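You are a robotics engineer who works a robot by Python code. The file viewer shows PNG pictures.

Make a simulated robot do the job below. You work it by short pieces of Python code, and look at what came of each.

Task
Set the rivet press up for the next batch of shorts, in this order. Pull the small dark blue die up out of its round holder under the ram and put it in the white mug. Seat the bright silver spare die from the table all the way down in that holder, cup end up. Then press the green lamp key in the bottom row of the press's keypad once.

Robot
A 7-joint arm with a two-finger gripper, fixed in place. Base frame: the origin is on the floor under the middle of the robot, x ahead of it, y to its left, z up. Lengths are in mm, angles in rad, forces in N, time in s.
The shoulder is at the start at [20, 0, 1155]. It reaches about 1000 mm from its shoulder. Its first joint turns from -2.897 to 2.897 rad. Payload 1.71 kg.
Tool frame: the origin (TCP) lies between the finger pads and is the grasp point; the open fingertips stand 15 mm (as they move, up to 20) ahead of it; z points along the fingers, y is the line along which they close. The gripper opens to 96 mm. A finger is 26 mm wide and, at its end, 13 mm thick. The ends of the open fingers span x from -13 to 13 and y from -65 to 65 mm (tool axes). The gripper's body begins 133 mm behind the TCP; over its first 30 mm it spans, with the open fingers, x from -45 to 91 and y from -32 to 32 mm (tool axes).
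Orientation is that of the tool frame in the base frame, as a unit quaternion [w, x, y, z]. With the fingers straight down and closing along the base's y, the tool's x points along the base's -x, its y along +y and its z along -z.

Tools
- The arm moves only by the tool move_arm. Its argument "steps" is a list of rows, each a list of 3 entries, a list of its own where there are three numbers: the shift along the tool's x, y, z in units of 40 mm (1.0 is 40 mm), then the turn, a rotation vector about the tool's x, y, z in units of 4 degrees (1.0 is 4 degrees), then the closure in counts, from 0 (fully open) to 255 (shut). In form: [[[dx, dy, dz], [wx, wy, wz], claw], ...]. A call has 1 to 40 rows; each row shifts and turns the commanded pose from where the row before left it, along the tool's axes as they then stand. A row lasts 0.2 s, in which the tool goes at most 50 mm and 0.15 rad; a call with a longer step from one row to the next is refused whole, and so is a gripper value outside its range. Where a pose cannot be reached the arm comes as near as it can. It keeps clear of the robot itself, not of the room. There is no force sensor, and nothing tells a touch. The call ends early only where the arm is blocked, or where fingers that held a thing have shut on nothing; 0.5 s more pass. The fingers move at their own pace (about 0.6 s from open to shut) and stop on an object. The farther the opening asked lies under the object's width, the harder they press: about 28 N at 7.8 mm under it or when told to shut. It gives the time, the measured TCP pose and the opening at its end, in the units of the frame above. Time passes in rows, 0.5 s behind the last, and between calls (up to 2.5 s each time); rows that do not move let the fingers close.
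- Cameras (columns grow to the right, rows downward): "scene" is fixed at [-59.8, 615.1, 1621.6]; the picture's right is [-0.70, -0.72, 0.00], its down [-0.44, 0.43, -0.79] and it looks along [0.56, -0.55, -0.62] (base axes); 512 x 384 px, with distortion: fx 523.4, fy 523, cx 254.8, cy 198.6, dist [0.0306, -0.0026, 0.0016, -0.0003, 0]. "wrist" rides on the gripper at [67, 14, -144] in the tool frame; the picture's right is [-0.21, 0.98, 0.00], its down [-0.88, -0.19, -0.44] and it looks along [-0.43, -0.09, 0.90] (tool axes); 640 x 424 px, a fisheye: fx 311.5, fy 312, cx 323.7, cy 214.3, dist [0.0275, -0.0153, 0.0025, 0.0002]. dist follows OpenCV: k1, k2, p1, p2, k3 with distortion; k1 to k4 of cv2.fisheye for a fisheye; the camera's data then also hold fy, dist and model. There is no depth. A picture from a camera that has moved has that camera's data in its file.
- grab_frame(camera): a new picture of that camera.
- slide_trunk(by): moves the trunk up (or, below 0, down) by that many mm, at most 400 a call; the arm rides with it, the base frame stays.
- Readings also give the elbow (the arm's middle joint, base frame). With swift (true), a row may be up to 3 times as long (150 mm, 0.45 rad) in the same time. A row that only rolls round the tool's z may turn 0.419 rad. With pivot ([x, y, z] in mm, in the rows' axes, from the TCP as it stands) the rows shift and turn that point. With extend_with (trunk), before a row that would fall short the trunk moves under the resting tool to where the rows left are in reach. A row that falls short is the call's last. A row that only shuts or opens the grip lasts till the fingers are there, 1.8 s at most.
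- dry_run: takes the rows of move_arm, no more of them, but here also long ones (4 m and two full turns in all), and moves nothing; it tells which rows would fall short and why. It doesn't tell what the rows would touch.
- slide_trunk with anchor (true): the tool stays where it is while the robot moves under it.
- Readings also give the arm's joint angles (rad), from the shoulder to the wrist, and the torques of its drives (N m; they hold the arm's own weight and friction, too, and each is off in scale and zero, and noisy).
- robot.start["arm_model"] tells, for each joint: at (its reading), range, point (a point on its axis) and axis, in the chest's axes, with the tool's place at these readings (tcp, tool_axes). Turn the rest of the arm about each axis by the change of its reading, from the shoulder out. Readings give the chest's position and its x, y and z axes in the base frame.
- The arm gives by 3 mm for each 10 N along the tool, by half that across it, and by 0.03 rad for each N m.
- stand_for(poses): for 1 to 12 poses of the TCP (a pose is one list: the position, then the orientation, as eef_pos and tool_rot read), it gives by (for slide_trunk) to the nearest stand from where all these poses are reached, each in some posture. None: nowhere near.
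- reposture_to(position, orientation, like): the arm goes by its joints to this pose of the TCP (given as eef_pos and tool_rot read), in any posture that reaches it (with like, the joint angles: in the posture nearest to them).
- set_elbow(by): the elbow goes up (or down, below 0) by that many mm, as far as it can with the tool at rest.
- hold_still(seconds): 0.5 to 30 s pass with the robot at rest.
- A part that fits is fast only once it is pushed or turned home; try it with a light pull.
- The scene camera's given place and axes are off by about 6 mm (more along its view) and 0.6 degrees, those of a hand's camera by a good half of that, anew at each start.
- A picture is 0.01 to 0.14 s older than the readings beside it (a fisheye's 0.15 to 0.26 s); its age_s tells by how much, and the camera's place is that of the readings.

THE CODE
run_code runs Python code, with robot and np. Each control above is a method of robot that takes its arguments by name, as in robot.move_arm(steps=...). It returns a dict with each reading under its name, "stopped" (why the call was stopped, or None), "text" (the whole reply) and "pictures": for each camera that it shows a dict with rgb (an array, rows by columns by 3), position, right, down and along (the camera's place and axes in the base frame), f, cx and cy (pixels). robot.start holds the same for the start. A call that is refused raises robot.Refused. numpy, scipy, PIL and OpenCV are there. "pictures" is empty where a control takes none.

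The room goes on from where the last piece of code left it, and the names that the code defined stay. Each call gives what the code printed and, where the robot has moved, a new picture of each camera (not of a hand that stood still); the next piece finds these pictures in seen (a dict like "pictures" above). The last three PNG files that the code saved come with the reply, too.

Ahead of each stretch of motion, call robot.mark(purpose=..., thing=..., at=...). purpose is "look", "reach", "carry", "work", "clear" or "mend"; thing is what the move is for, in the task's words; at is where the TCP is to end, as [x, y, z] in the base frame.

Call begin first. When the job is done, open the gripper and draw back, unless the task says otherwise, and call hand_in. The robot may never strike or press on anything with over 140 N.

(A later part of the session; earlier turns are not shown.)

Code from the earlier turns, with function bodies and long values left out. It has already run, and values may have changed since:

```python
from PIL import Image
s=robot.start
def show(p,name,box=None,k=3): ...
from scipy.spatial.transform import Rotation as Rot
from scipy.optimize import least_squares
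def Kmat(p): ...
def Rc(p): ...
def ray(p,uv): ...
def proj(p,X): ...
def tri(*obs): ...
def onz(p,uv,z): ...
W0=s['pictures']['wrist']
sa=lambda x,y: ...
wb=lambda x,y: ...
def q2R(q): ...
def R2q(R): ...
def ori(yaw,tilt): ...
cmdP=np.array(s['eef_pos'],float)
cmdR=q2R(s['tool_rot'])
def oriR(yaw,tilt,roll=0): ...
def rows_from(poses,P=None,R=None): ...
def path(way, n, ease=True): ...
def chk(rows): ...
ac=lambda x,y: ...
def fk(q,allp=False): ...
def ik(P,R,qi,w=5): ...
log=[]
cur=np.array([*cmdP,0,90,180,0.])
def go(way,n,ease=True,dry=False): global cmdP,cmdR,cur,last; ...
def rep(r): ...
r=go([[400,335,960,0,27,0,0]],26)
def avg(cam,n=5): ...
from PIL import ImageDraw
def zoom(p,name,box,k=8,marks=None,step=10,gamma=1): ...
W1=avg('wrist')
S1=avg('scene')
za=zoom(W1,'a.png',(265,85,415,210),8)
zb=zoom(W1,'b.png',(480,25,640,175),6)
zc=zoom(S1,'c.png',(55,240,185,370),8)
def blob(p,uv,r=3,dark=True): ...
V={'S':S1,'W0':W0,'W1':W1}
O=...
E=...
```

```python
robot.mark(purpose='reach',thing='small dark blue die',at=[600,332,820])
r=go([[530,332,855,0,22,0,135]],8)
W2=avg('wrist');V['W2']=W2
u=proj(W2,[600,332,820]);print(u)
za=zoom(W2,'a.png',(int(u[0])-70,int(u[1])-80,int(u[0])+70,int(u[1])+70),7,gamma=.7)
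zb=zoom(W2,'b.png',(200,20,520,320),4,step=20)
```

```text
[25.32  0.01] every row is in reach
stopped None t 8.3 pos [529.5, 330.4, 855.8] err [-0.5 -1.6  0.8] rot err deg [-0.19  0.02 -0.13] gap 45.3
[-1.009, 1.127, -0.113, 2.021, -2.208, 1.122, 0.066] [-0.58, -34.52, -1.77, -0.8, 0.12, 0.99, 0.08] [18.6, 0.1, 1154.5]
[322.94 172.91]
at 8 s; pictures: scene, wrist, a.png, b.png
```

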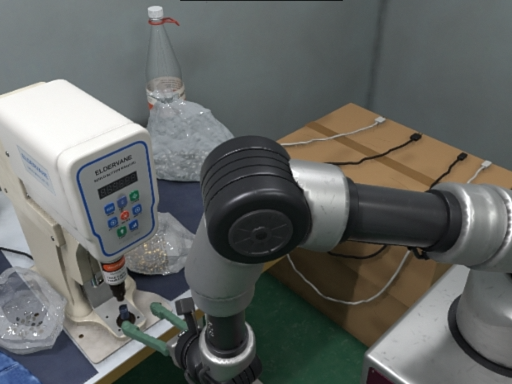

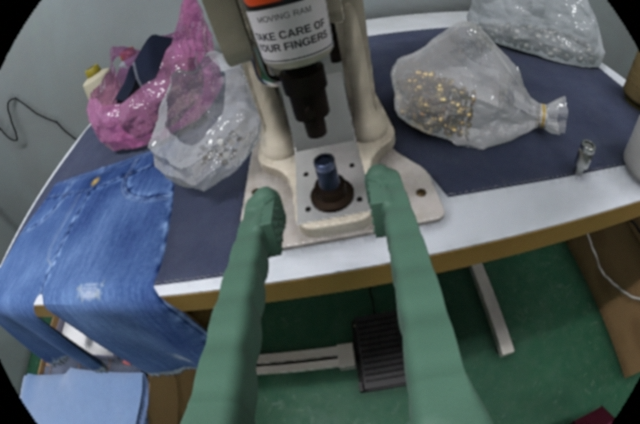

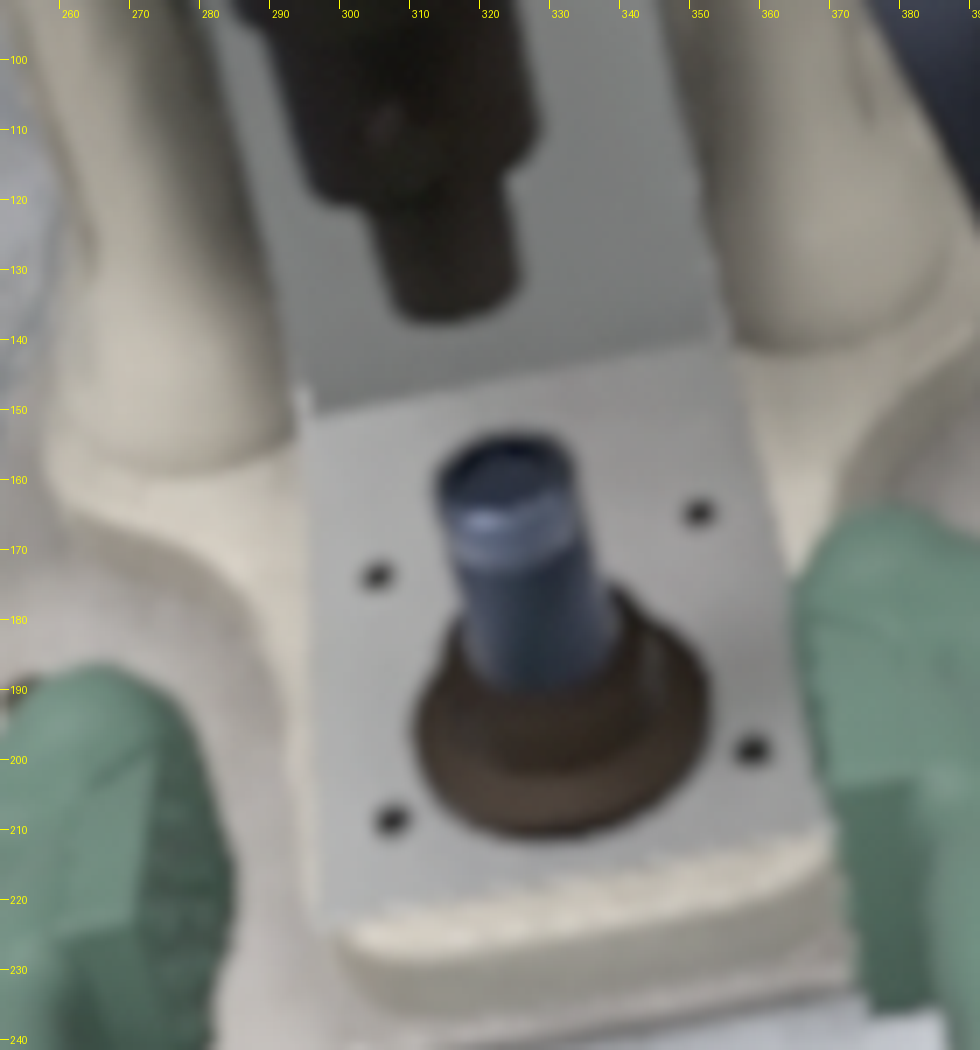

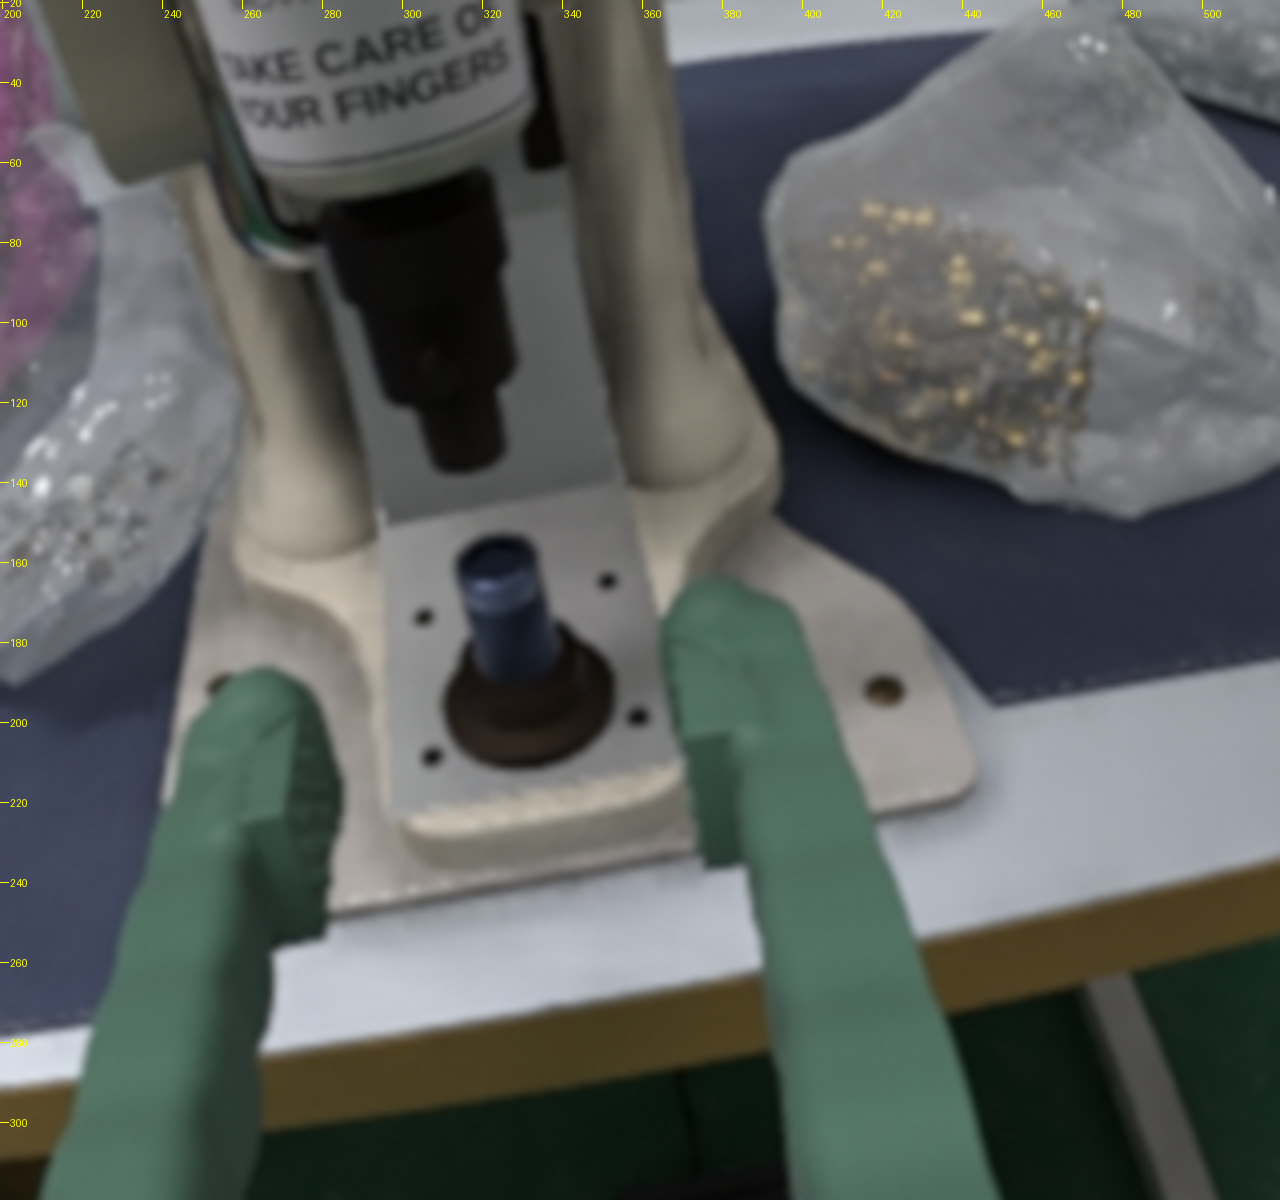

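```python
za1=lambda x,y:(265+x/8-.5,85+y/8-.5)
O['hR']['W2']=blob(W2,zb(884,690),6)
O['aBL']['W2']=blob(W2,za(377,576),3);O['aFL']['W2']=blob(W2,za(393,820),3);O['aFR']['W2']=blob(W2,za(752,750),3)
O['aBR']={'W1':blob(W1,za1(656,479),2.5),'W2':blob(W2,za(699,513),3)}
TP={'W0':(np.array(s['eef_pos']),q2R(s['tool_rot'])),'W1':(np.array(log[0]['eef_pos']),q2R(log[0]['tool_rot'])),'W2':(np.array(log[1]['eef_pos']),q2R(log[1]['tool_rot']))}
for k,(P,R) in TP.items(): print(k,R.T@(V[k]['position']-P),(R.T@Rc(V[k])).round(4).tolist())
def adj(p,x):
    q=dict(p);R=Rc(p);U,_,Vt=np.linalg.svd(R);R=U@Vt
    q['position']=p['position']+R@x[:3];R=R@Rot.from_rotvec(np.radians(x[3:6])).as_matrix()
    q['right'],q['down'],q['along']=R.T;return q
WT=dict(W2);WT['position']=np.mean([R.T@(V[k]['position']-P) for k,(P,R) in TP.items()],0)
WT['right'],WT['down'],WT['along']=np.mean([R.T@Rc(V[k]) for k,(P,R) in TP.items()],0).T
SYM=[]
def BA(verbose=True):
    global A,X,WTa,xw,sol
    ks=list(O);ws=[k for k in V if k!='S']
    x0=np.r_[np.zeros(12+6*len(ws)),np.concatenate([tri(*[(V[c],u) for c,u in O[k].items()])[0] for k in ks]),np.tile([0,25.,0],len(SYM))]
    def un(x):
        A={'S':adj(V['S'],x[:6])}
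        for i,k in enumerate(ws): A[k]=adj(V[k],x[6:12]+x[12+6*i:18+6*i])
        n=12+6*len(ws);return A,dict(zip(ks,x[n:n+3*len(ks)].reshape(-1,3))),x[n+3*len(ks):].reshape(-1,3)
    def f(x):
        A,X,F=un(x);r=[x[:6]/[5,5,8,.5,.5,.5],x[6:12]/[2.5,2.5,4,.3,.3,.3],(x[12:12+6*len(ws)].reshape(-1,6)/[.5,.5,.5,.1,.1,.1]).ravel()]
        for k in ks:
            for c,u in O[k].items(): r.append((proj(A[c],X[k])-u)/(.2 if k[0] in 'ah' else .5))
        z=np.array([X[k][2] for k in ('aBL','aFL','aFR','aBR')]);r.append((z-z.mean())/.1);r.append([(X['hL'][2]-X['hR'][2])/.1])
        w=adj(WT,x[6:12])
        for (a,b),p in zip(SYM,F): r.append((proj(w,p*[1,-1,1])-a)/.7);r.append((proj(w,p)-b)/.7)
        return np.concatenate(r)
    sol=least_squares(f,x0);A,X,F=un(sol.x);xw=sol.x[6:12];WTa=adj(WT,xw)
    sd=np.sqrt(np.diag(np.linalg.inv(sol.jac.T@sol.jac)))
    if verbose:
        print('cost',sol.cost,len(sol.fun)-len(x0),'scene',sol.x[:6],'wrist',xw,'sd',sd[6:12]);n=12+6*len(ws)
        for i,k in enumerate(ks): print(k,X[k],sd[n+3*i:n+3*i+3])
        print(F)
BA()
E['dietop']['W2']=za(505,477);E['holder']['W2']=za(562,716);E['ram']['W2']=za(455,287)
for k,o in E.items(): print(k,*tri(*[(A[c],u) for c,u in o.items()]))
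zc=zoom(W2,'a.png',(235,150,425,270),7,gamma=.8)
zd=zoom(W2,'b.png',(560,125,610,185),14,gamma=.8)
ze=zoom(W1,'c.png',(185,145,475,280),5,gamma=.8)
```

```text
W0 [  67.5    15.49 -143.67] [[-0.207, -0.8769, -0.4337], [0.9783, -0.1854, -0.0922], [0.0005, -0.4435, 0.8963]]
W1 [  69.02   14.01 -144.93] [[-0.2057, -0.8756, -0.4369], [0.9786, -0.1853, -0.0895], [-0.0026, -0.446, 0.8951]]
W2 [  67.18   14.42 -142.65] [[-0.206, -0.876, -0.436], [0.9785, -0.1841, -0.0924], [0.0007, -0.4457, 0.8951]]
cost 17.86302181770496 38 scene [ 0.55 -2.73 -9.85  0.17 -0.15  0.45] wrist [ 2.11 -1.77  0.7  -0.23 -0.1  -0.11] sd [1.53 1.4  3.41 0.14 0.14 0.24]
hL [657.08 409.52 765.43] [2.71 0.92 3.53]
hR [613.34 249.5  765.41] [2.65 1.15 3.53]
aBL [648.63 351.5  781.31] [2.54 0.95 3.38]
aFL [603.34 351.31 781.3 ] [2.42 0.92 3.38]
aFR [603.65 306.93 781.3 ] [2.44 1.01 3.38]
cone [ 624.29 -192.54  883.86] [4.58 5.99 4.79]
cone2 [ 726.3  -203.21  891.23] [5.51 6.34 4.81]
mug [584.79 -53.89 855.63] [4.16 4.68 4.83]
lamp [ 513.36  344.34 1094.43] [11.76  4.72 11.64]
red [ 513.4   334.55 1120.83] [14.92  6.34 13.75]
gtop [ 513.96  312.67 1145.89] [22.99 11.02 19.59]
bbot [ 516.11  321.9  1091.43] [13.99  6.35 13.78]
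aBR [648.94 307.06 781.3 ] [2.58 1.03 3.38]
[]
dietop [610.02 329.8  823.44] [1.12 0.77 2.82 1.45]
holder [613.9  329.2  783.28] [0.31 0.28 0.29]
ram [614.13 329.61 847.57] [0.27 0.74 0.6 ]
spare top [597.33  71.87 808.26] [0.02 0.02]
spare foot [597.42  69.41 769.21] [1.09 1.09]
at 8 s; pictures: a.png, b.png, c.png
```

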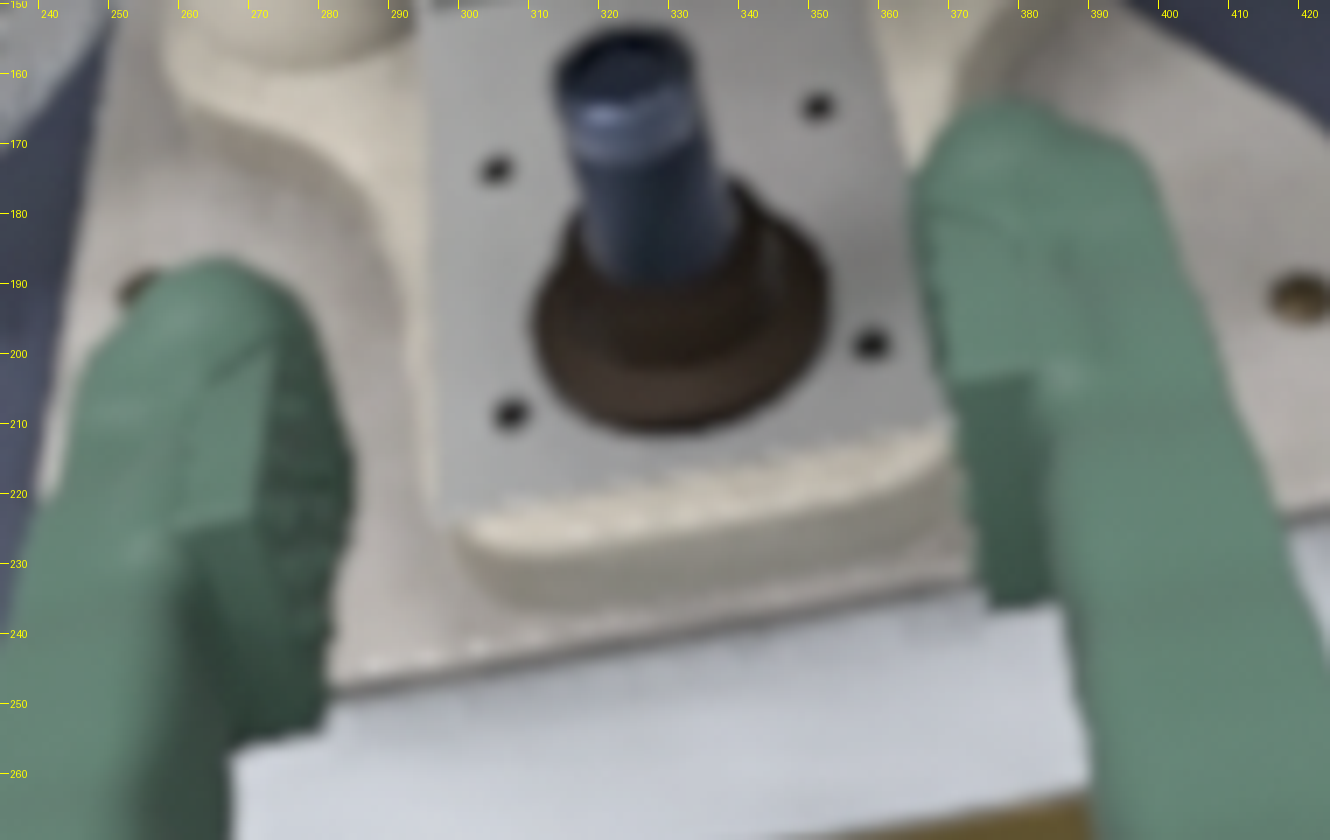

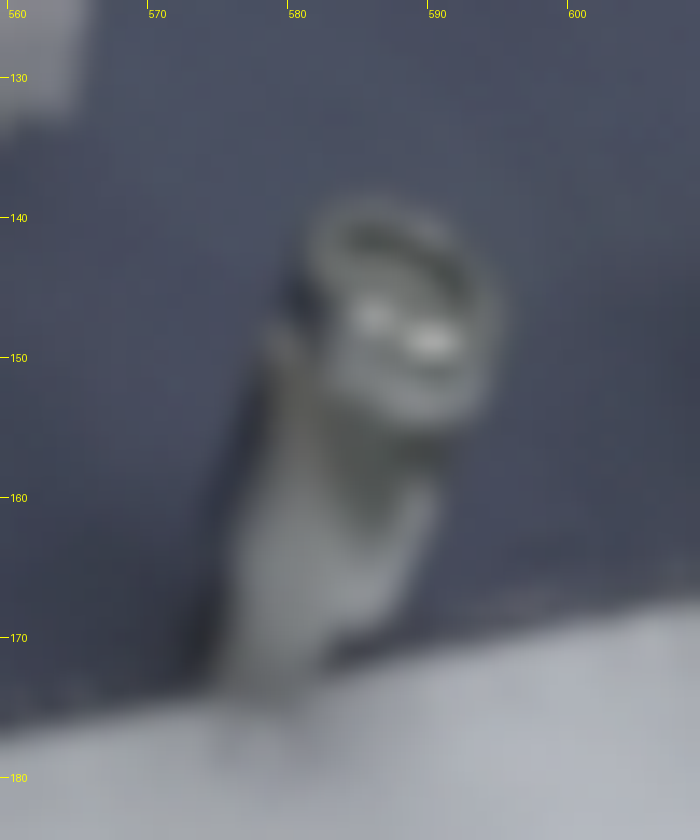

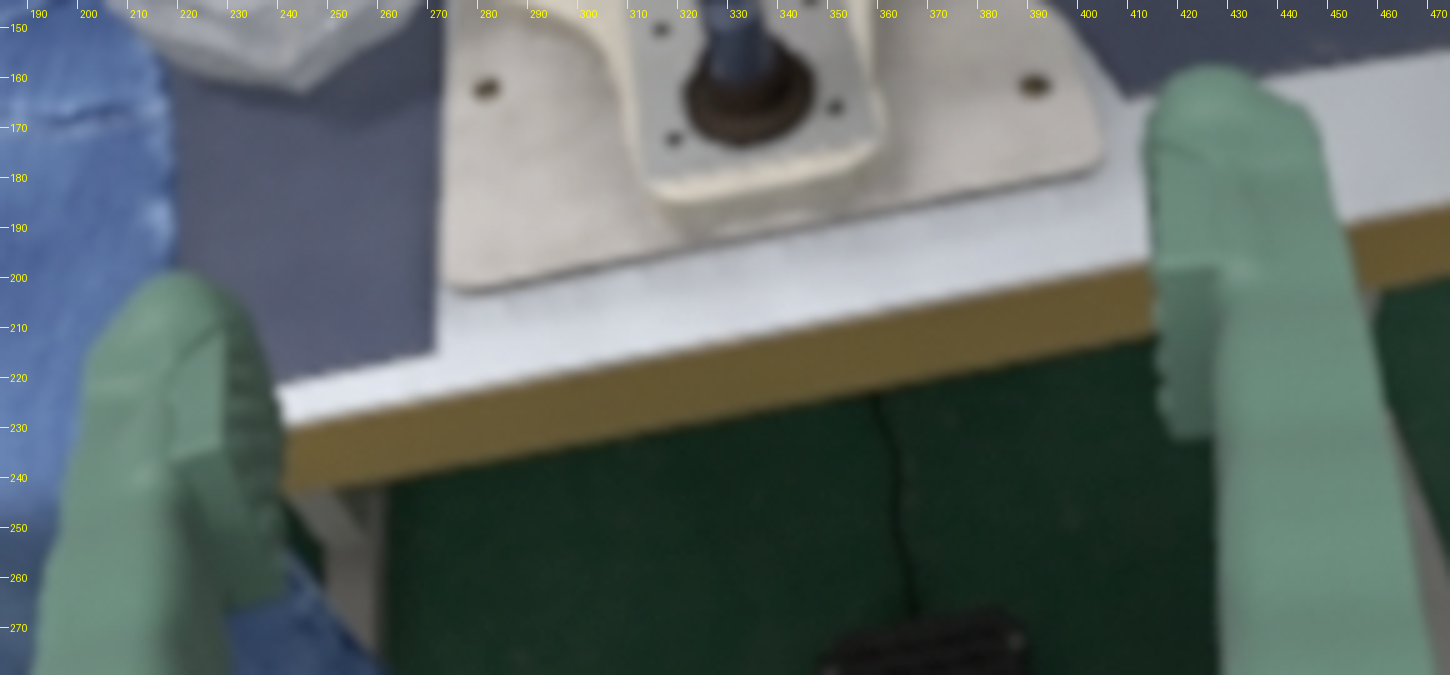

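```python
WT['position']=np.array([67.2,14.2,-143.9])
PADS=[(45.3,[zc(250,520),zc(951,383),zc(327,733),zc(986,612)]),(96.1,[ze(220,452),ze(1153,268),ze(285,603),ze(1172,440)])]
del O['gtop'],O['bbot']
O['spare']={'S':E['spare top']['S'],'W1':E['spare top']['W1'],'W2':zd(405,272)}
def ortho(R):
    U,_,Vt=np.linalg.svd(R);return U@Vt
def fuse(p,r):
    # mean of the camera's own reading and the one derived from the TCP reading
    P,R=np.array(r['eef_pos']),q2R(r['tool_rot']);q=dict(p)
    q['position']=(p['position']+P+R@WT['position'])/2
    q['right'],q['down'],q['along']=ortho(Rc(p)+R@Rc(WT)).T;return q
RAW={'W0':(W0,s),'W1':(W1,log[0]),'W2':(W2,log[1])}
for k,(p,r_) in RAW.items():
    V[k]=fuse(p,r_);Rt=ortho(Rc(p)@Rc(WT).T);print(k,'tcp from cam',p['position']-Rt@WT['position'],'read',r_['eef_pos'],np.degrees(Rot.from_matrix(Rt@q2R(r_['tool_rot']).T).as_rotvec()))
def BA(verbose=True):
    global A,X,WTa,xw,sol
    ks=list(O);ws=[k for k in V if k!='S']
    x0=np.r_[np.zeros(12+6*len(ws)),np.concatenate([tri(*[(V[c],u) for c,u in O[k].items()])[0] for k in ks]),np.concatenate([[10,g/2,-15] for g,_ in PADS])]
    def un(x):
        A={'S':adj(V['S'],x[:6])}
        for i,k in enumerate(ws): A[k]=adj(V[k],x[6:12]+x[12+6*i:18+6*i])
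        n=12+6*len(ws);return A,dict(zip(ks,x[n:n+3*len(ks)].reshape(-1,3))),x[n+3*len(ks):].reshape(-1,3)
    def f(x):
        A,X,F=un(x);r=[x[:6]/[4,4,8,.4,.4,.4],x[6:12]/[2.2,2.2,4,.25,.25,.25],(x[12:12+6*len(ws)].reshape(-1,6)/[.5,.5,.5,.1,.1,.1]).ravel()]
        for k in ks:
            for c,u in O[k].items(): r.append((proj(A[c],X[k])-u)/(.2 if k[0] in 'ah' else .5))
        z=np.array([X[k][2] for k in ('aBL','aFL','aFR','aBR')]);r.append((z-z.mean())/.1);r.append([(X['hL'][2]-X['hR'][2])/.1])
        w=adj(WT,x[6:12])
        for (g,us),p in zip(PADS,F):
            r.append(((proj(w,p*np.array([[1,-1,1],[1,1,1],[-1,-1,1],[-1,1,1]]))-us)/.7).ravel())
        return np.concatenate(r)
    sol=least_squares(f,x0);A,X,F=un(sol.x);xw=sol.x[6:12];WTa=adj(WT,xw)
    sd=np.sqrt(np.diag(np.linalg.inv(sol.jac.T@sol.jac)))
    print('cost',sol.cost,len(sol.fun)-len(x0),'scene',sol.x[:6],'wrist',xw,'sd',sd[6:12]);n=12+6*len(ws)
    if verbose:
        for i,k in enumerate(ks): print(k,X[k],sd[n+3*i:n+3*i+3])
        print(F)
BA()
del E['dietop']['W0']
for k,o in E.items(): print(k,*tri(*[(A[c],u) for c,u in o.items()]))
def circ(c,r,n=40,R=np.eye(3)):
    t=np.linspace(0,2*np.pi,n,endpoint=False);return np.array(c)+np.c_[r*np.cos(t),r*np.sin(t),0*t]@R.T
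H=tri(*[(A[c],u) for c,u in E['holder'].items()])[0]
def zat(p,uv,xy,dr=0):
    o,d=ray(p,uv);h=np.hypot(*d[:2]);t=(np.dot(np.array(xy)-o[:2],d[:2])/h+dr)/h;Q=o+t*d;return Q
for nm,uv,dr in [('top',za(505,477),0),('die bottom front',za(545,688),-8),('ram front',za(460,323),-5.5),('dieL',za(452,570),0),('dieR',za(597,545),0),('topL',za(438,490),0),('topR',za(575,462),0),('ramL',za(385,280),0),('ramR',za(518,250),0),('ram step',za(310,190),0),('ram step',za(538,135),0),('collarL',za(445,660),0),('collarR',za(645,615),0)]: print(nm,zat(A['W2'],uv,H[:2],dr))
```

```text
W0 tcp from cam [ 250.9   445.16 1285.35] read [251.5, 444.0, 1285.7] [-0.03  0.11 -0.05]
W1 tcp from cam [398.24 333.98 961.02] read [398.5, 334.1, 959.1] [-0.08  0.08 -0.08]
W2 tcp from cam [530.57 330.34 855.26] read [529.5, 330.4, 855.8] [0.01 0.03 0.08]
cost 21.190910189215035 49 scene [ 0.1  -3.24 -9.19  0.09 -0.08  0.67] wrist [-0.11 -1.93 -0.71 -0.16  0.05  0.19] sd [0.3  1.28 3.2  0.13 0.1  0.14]
hL [655.46 409.73 768.32] [2.46 0.72 3.12]
hR [610.79 250.75 768.31] [2.38 0.79 3.12]
aBL [646.45 351.97 784.31] [2.25 0.66 2.91]
aFL [601.36 352.06 784.31] [2.16 0.62 2.91]
aFR [601.36 307.93 784.31] [2.18 0.62 2.91]
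cone [ 620.79 -190.93  883.97] [3.46 4.42 3.58]
cone2 [ 722.33 -201.81  891.49] [4.27 4.79 3.66]
mug [582.44 -52.9  855.74] [3.38 3.67 3.84]
lamp [ 519.32  340.68 1088.59] [10.14  4.04 10.08]
red [ 522.16  329.38 1112.76] [12.51  5.27 11.57]
aBR [646.39 307.79 784.31] [2.27 0.67 2.91]
spare [608.2   62.58 795.57] [2.8  2.33 3.31]
[[  8.61  23.03 -18.99]
 [  8.85  43.11 -22.3 ]]
dietop [610.8  329.81 824.5 ] [0.05 0.31 0.36]
holder [611.69 330.   786.31] [0.34 0.28 0.28]
ram [611.84 330.29 850.26] [0.15 0.62 0.52]
spare top [596.87  71.73 807.47] [0.16 0.16]
spare foot [597.48  68.96 767.76] [0.96 0.96]
top [611.71 329.63 824.12]
die bottom front [603.63 330.44 798.96]
ram front [606.18 329.89 849.18]
dieL [610.78 337.97 813.19]
dieR [611.9  321.3  811.65]
topL [610.92 337.09 824.85]
topR [611.91 321.73 824.09]
ramL [610.99 336.58 853.05]
ramR [611.92 322.73 852.69]
ram step [610.21 341.27 865.8 ]
ram step [611.79 318.3  865.57]
collarL [610.15 341.57 800.33]
collarR [611.75 317.5  799.72]
at 8 s; pictures: none, as the robot has not moved
```

```python
robot.mark(purpose='reach',thing='small dark blue die',at=[611.5,330,817])
r=go([[600,331.2,821,0,22,0,150]],6)
def addview(k,r,feats=('aBL','aFL','aFR','aBR','hL','hR')):
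    p=avg('wrist');RAW[k]=(p,r);V[k]=fuse(p,r);A[k]=adj(V[k],xw)
    Rt=ortho(Rc(p)@Rc(WT).T);print('tcp from cam',p['position']-Rt@WT['position'],'cmd',cmdP);return A[k]
a=addview('W3',r)
za=zoom(a,'a.png',(215,90,465,300),5,marks=proj(a,[X[k] for k in ('aBL','aFL','aFR','aBR','hL','hR')]+list(circ([611.5,330,824],7.5))+list(circ([611.5,330,799],8))),gamma=.7)
print(proj(a,X['spare']))
```

```text
[16.92  0.  ] every row is in reach
stopped None t 9.7 pos [597.8, 329.0, 821.9] err [-2.2 -2.2  0.9] rot err deg [-0.19  0.02 -0.13] gap 39.4
[-0.916, 1.232, -0.152, 1.819, -2.276, 1.033, 0.019] [-0.59, -37.08, -2.3, -1.66, 0.09, 1.0, 0.08] [18.7, 0.0, 1154.5]
tcp from cam [598.81 329.53 821.44] cmd [600.  331.2 821. ]
[643.68 164.14]
at 10 s; pictures: scene, wrist, a.png
```

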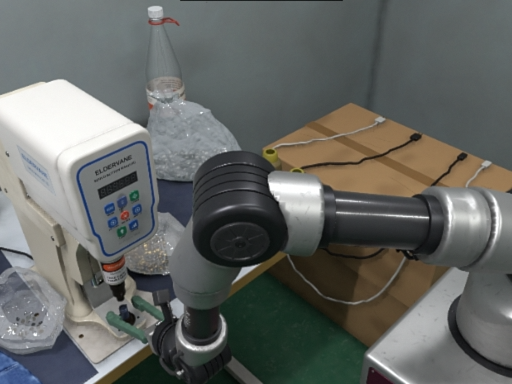

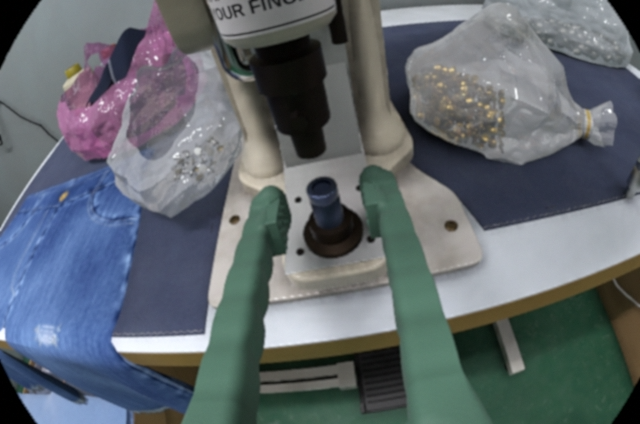

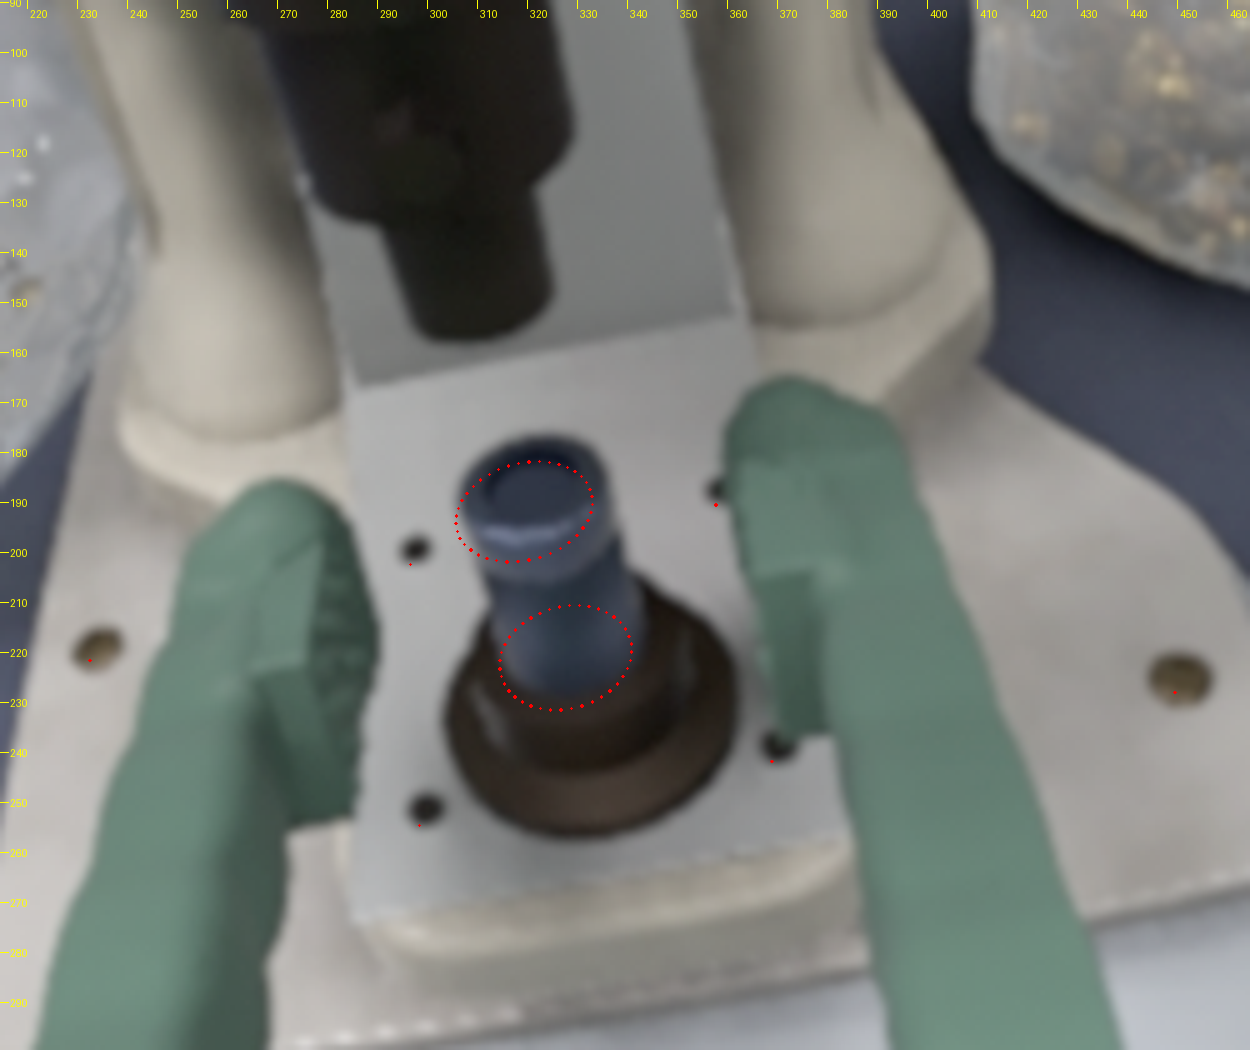

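```python
W3=V['W3']
O['aBL']['W3']=blob(W3,za(416,549),4);O['aFL']['W3']=blob(W3,za(426,809),4.5);O['hL']['W3']=blob(W3,za(98,648),7);O['hR']['W3']=blob(W3,za(1180,679),8);O['aFR']['W3']=za(779,746)
BA()
E['dietop']['W3']=za(534,486);E['holder']['W3']=za(592,718)
for k,o in E.items(): print(k,*tri(*[(A[c],u) for c,u in o.items()]))
H=tri(*[(A[c],u) for c,u in E['holder'].items()])[0]
for nm,uv,dr in [('top',za(534,486),0),('die bottom front',za(575,692),-8),('ram front',za(490,340),-6.5),('dieL',za(484,590),0),('dieR',za(629,560),0),('collar front',za(600,771),-12)]: print(nm,zat(A['W3'],uv,H[:2],dr))
def tcp_of(a):
    R=Rc(a)@Rc(WTa).T;return a['position']-R@WTa['position'],R
for k in RAW: print(k,tcp_of(A[k])[0],RAW[k][1]['eef_pos'])
```

```text
cost 25.47671101325394 59 scene [  0.25  -3.94 -10.47   0.08  -0.05   0.71] wrist [-0.12 -1.23 -1.27 -0.12  0.05  0.22] sd [0.29 1.2  3.13 0.12 0.1  0.13]
hL [656.21 409.28 768.17] [2.08 0.62 2.8 ]
hR [611.28 250.02 768.16] [2.07 0.6  2.8 ]
aBL [646.83 351.58 784.52] [2.05 0.56 2.73]
aFL [601.61 351.57 784.5 ] [2.   0.53 2.73]
aFR [601.46 307.45 784.51] [2.01 0.52 2.73]
cone [ 619.97 -191.32  884.82] [3.42 4.37 3.51]
cone2 [ 721.25 -202.    892.61] [4.17 4.69 3.55]
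mug [581.95 -53.49 856.34] [3.35 3.63 3.78]
lamp [ 519.3   340.33 1089.38] [10.09  4.03 10.05]
red [ 521.74  329.19 1113.92] [12.46  5.26 11.55]
aBR [646.72 307.24 784.51] [2.08 0.56 2.74]
spare [607.77  62.05 796.21] [2.77 2.3  3.25]
[[  8.58  22.94 -20.23]
 [  8.81  42.94 -23.54]]
dietop [611.41 329.28 824.62] [0.22 0.52 0.15 0.59]
holder [610.51 329.61 787.36] [0.93 0.31 0.32 1.31]
ram [612.09 329.83 850.48] [0.11 0.6  0.5 ]
spare top [596.54  71.17 808.04] [0.12 0.12]
spare foot [596.88  68.63 768.65] [1. 1.]
top [610.57 329.   826.19]
die bottom front [602.42 329.87 800.9 ]
ram front [604.07 328.64 851.52]
dieL [609.12 337.4  813.42]
dieR [610.85 320.86 811.89]
collar front [598.48 329.12 790.29]
W0 [ 251.17  444.7  1285.75] [251.5, 444.0, 1285.7]
W1 [399.47 333.35 959.73] [398.5, 334.1, 959.1]
W2 [529.76 330.11 856.11] [529.5, 330.4, 855.8]
W3 [597.62 329.92 821.13] [597.8, 329.0, 821.9]
at 10 s; pictures: none, as the robot has not moved
```

```python
def seq(ws):
    global cmdP,cmdR,cur,last
    ps=[(np.array(w[:3],float),oriR(*w[3:6]),w[6]) for w in ws];rows=rows_from(ps)
    t=robot.dry_run(steps=rows)['text'];print(np.array(chk(rows)),t)
    if not t.startswith('every'): return
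    r=robot.move_arm(steps=rows);last=r;log.append(r)
    cmdP,cmdR=np.array(ps[-1][0]),ps[-1][1];cur=np.array(ws[-1],float);rep(r);return r
robot.mark(purpose='reach',thing='small dark blue die',at=[611,329.3,817.5])
r=seq([[608,330.8,818.8,0,22,0,160],[613,330.7,817.4,0,22,0,180],[613,330.7,817.4,0,22,0,195],[613,330.7,817.4,0,22,0,255]])
a=addview('W4',r)
za=zoom(a,'a.png',(255,130,405,280),7,gamma=.7)
```

```text
[8.31 0.  ] every row is in reach
stopped None t 11.4 pos [611.3, 329.3, 817.0] err [-1.7 -1.4 -0.4] rot err deg [ 0.   -0.08  0.  ] gap 13.2
[-0.899, 1.248, -0.157, 1.782, -2.29, 1.016, 0.014] [-0.3, -35.98, -2.6, -1.74, 0.23, 0.84, 0.07] [18.5, 0.1, 1154.5]
tcp from cam [612.23 329.55 817.37] cmd [613.  330.7 817.4]
at 11 s; pictures: scene, wrist, a.png
```

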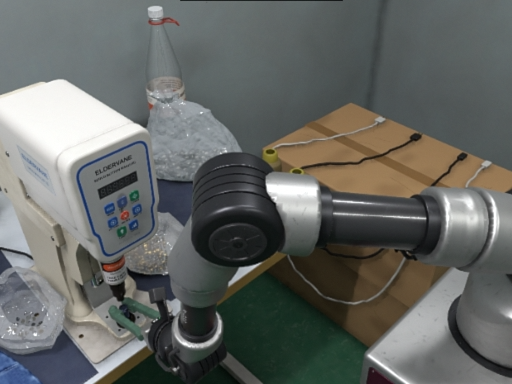

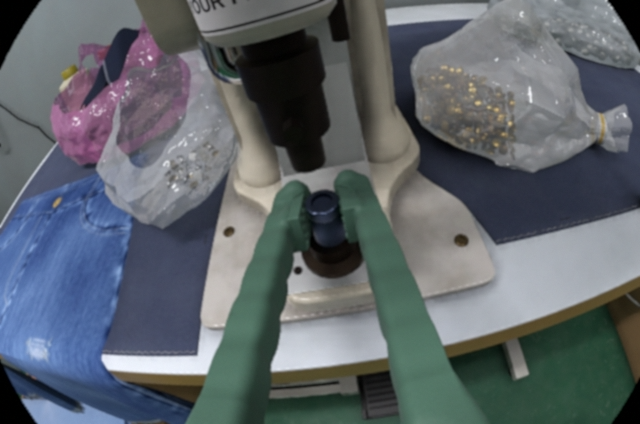

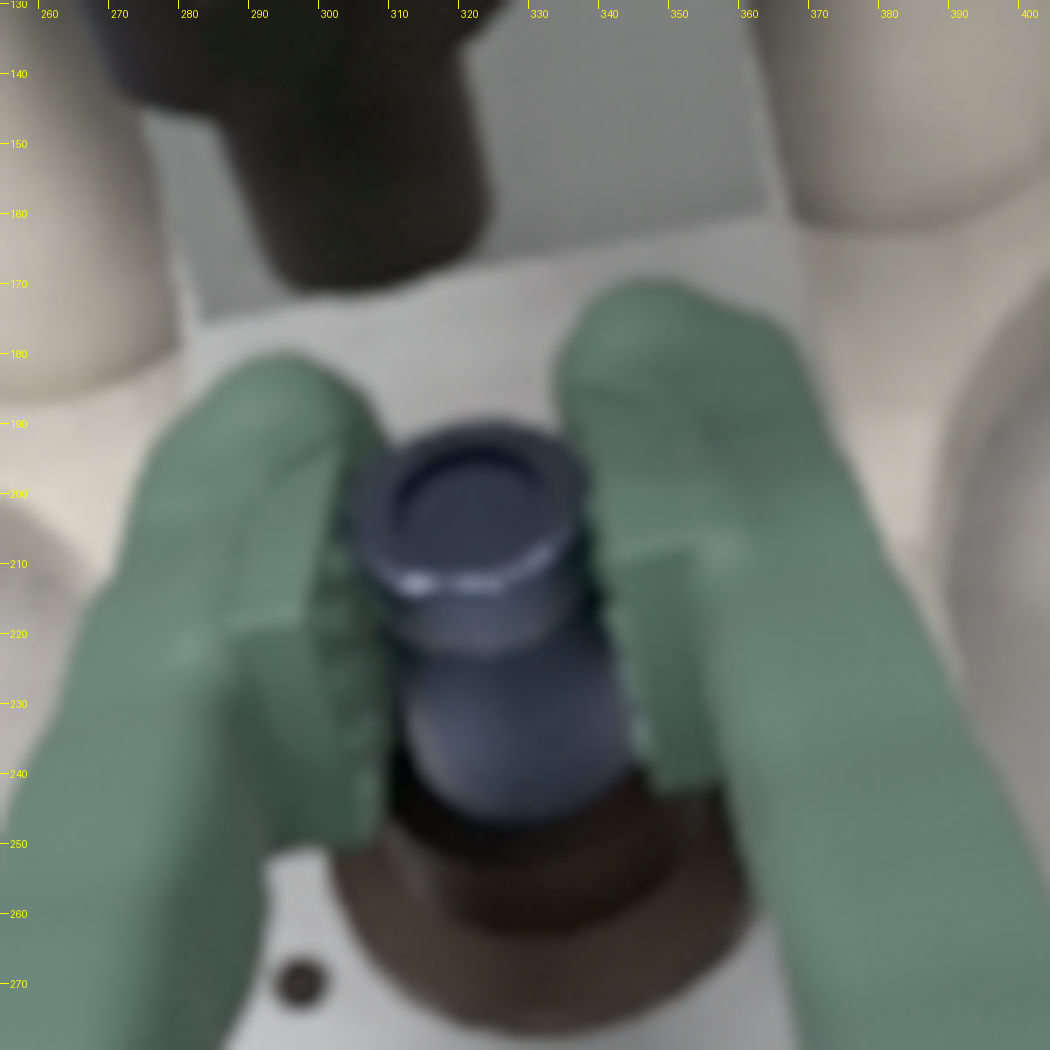

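```python
for uv,dr in [(zd(245,712),-5),(zd(345,635),-8),(zd(405,272),0)]: print(zat(A['W2'],uv,X['spare'][:2],dr))
W4=V['W4']
for k,rr in (('aFL',5),('hL',7),('hR',9)): O[k]['W4']=blob(W4,proj(A['W4'],X[k]),rr)
robot.mark(purpose='work',thing='small dark blue die',at=[611,329.3,836.5])
r=seq([[613,330.7,z,0,22,0,255] for z in (820,824,829,833.5,836.4)])
a=addview('W5',r)
za=zoom(a,'a.png',(255,150,405,310),7,gamma=.6)
```

```text
[603.38  65.05 756.68]
[597.68  64.76 769.82]
[607.83  62.1  795.91]
[5. 0.] every row is in reach
stopped None t 12.7 pos [611.5, 329.7, 834.4] err [-1.5 -1.  -2. ] rot err deg [-0.1   0.02 -0.06] gap 13.2
[-0.901, 1.203, -0.161, 1.815, -2.29, 1.005, 0.003] [-0.3, -36.95, -3.24, -2.39, 0.18, 1.03, 0.0] [18.5, 0.2, 1154.5]
tcp from cam [612.53 329.07 836.33] cmd [613.  330.7 836.4]
at 13 s; pictures: scene, wrist, a.png
```

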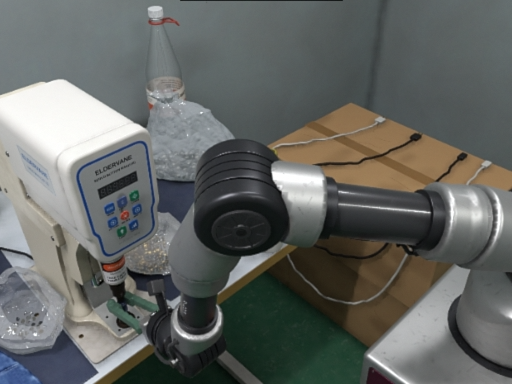

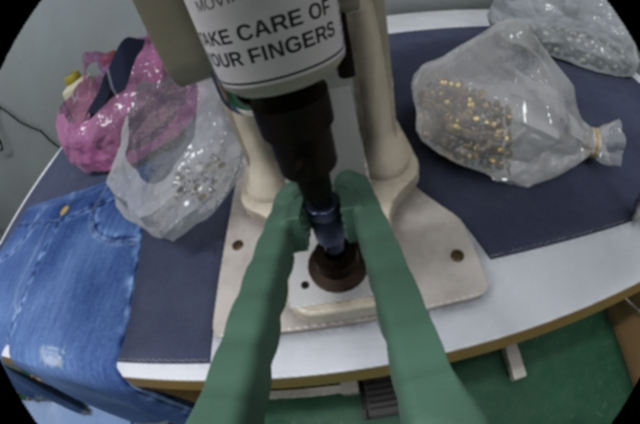

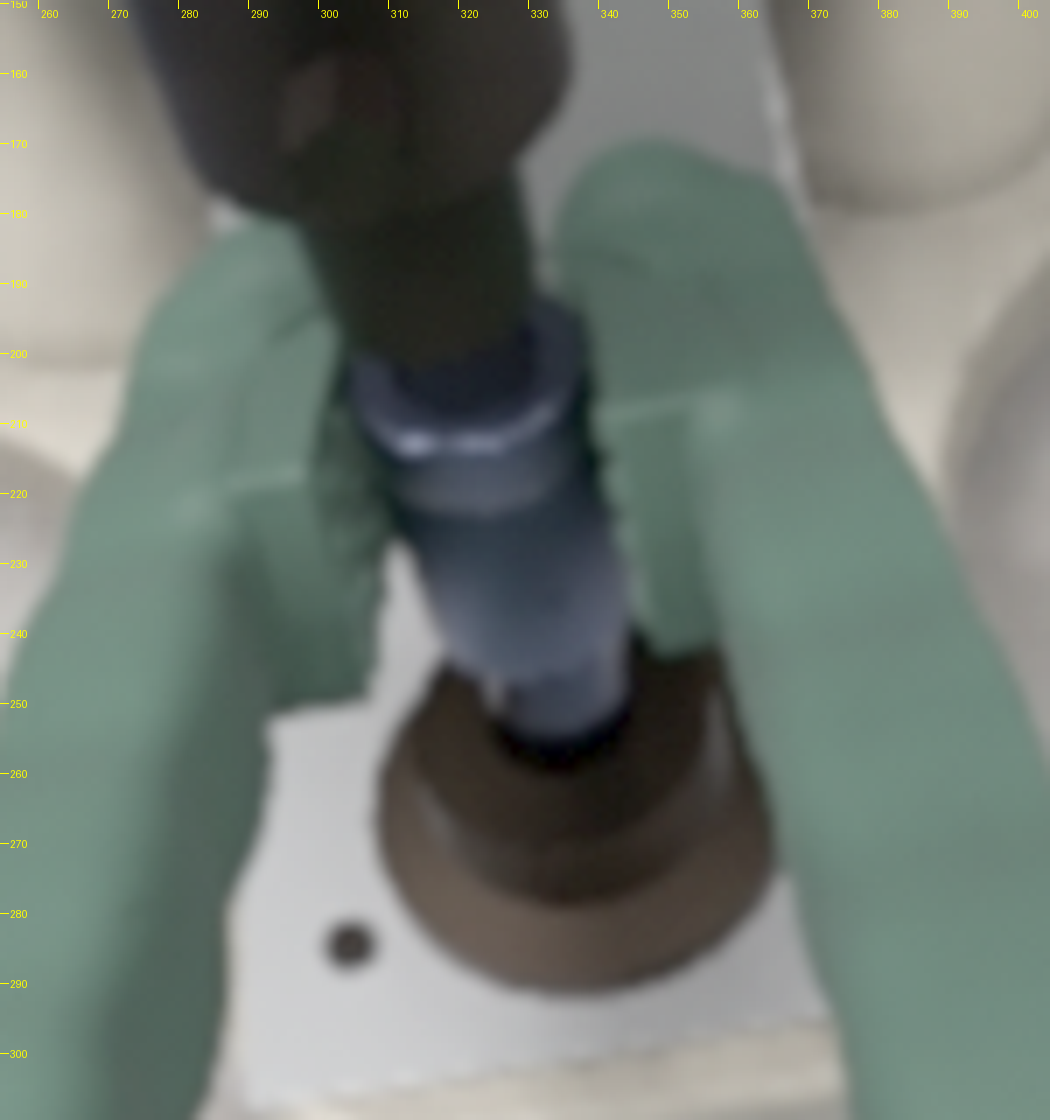

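```python
W5=V['W5']
for k,rr in (('aFL',5),('hL',7),('hR',9)): O[k]['W5']=blob(W5,proj(A['W5'],X[k]),rr)
BA()
for k in RAW: print(k,tcp_of(A[k])[0],RAW[k][1]['eef_pos'])
z4=lambda x,y:(255+x/7-.5,130+y/7-.5)
E['dietop']['W4']=z4(472,505)
H=tri(*[(A[c],u) for c,u in E['dietop'].items()]);print(H);H=H[0]
for nm,uv,dr in [('shank end',za(562,738),-4.8),('head bottom',za(540,682),-8),('hole front',za(565,768),-5.5),('ram front',za(450,368),-6.5),('rim front',za(480,455),-7.5)]: print(nm,zat(A['W5'],uv,H[:2],dr))
print(zat(A['W4'],z4(535,822),H[:2],-8))
m=X['mug']
zoom(A['S'],'a.png',(235,190,310,265),10,marks=proj(A['S'],np.r_[circ(m,40),circ([m[0],m[1],758],40)]))
zoom(A['W1'],'b.png',(530,70,630,175),8,marks=proj(A['W1'],np.r_[circ(m,40),circ([m[0],m[1],758],40)]))
zoom(avg('scene'),'c.png',(85,260,225,384),8)
```

```text
cost 53.758272190485165 71 scene [-1.27 -4.27 -6.83  0.04  0.04  0.67] wrist [ 0.04 -0.31 -1.04  0.03 -0.01  0.23] sd [0.28 1.16 3.07 0.12 0.09 0.13]
hL [652.92 408.59 771.24] [1.99 0.55 2.69]
hR [608.17 250.8  771.24] [1.98 0.52 2.69]
aBL [643.3  351.34 787.56] [1.97 0.49 2.65]
aFL [598.47 351.43 787.56] [1.93 0.47 2.65]
aFR [598.34 307.75 787.56] [1.94 0.46 2.65]
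cone [ 619.05 -190.78  884.69] [3.39 4.34 3.45]
cone2 [ 719.37 -200.59  893.04] [4.11 4.63 3.47]
mug [581.53 -53.58 855.93] [3.33 3.61 3.73]
lamp [ 518.53  340.05 1089.48] [9.97 4.01 9.99]
red [ 521.07  328.94 1113.88] [12.3   5.22 11.46]
aBR [643.12 307.51 787.56] [2.   0.5  2.65]
spare [606.85  62.55 796.65] [2.75 2.29 3.21]
[[  8.49  22.74 -21.35]
 [  8.72  42.56 -24.65]]
W0 [ 251.29  444.59 1285.66] [251.5, 444.0, 1285.7]
W1 [399.28 333.31 959.72] [398.5, 334.1, 959.1]
W2 [529.24 330.12 856.76] [529.5, 330.4, 855.8]
W3 [596.19 329.95 822.58] [597.8, 329.0, 821.9]
W4 [612.91 329.51 816.63] [611.3, 329.3, 817.0]
W5 [612.99 329.44 834.06] [611.5, 329.7, 834.4]
(array([609.18, 329.12, 826.36]), array([0.23, 0.65, 0.07, 0.42, 0.59]))
shank end [604.3  329.32 804.94]
head bottom [601.08 329.24 817.57]
hole front [603.54 329.7  801.68]
ram front [602.62 329.1  851.07]
rim front [601.66 328.72 843.36]
[601.   329.7  800.25]
at 13 s; pictures: a.png, b.png, c.png
```

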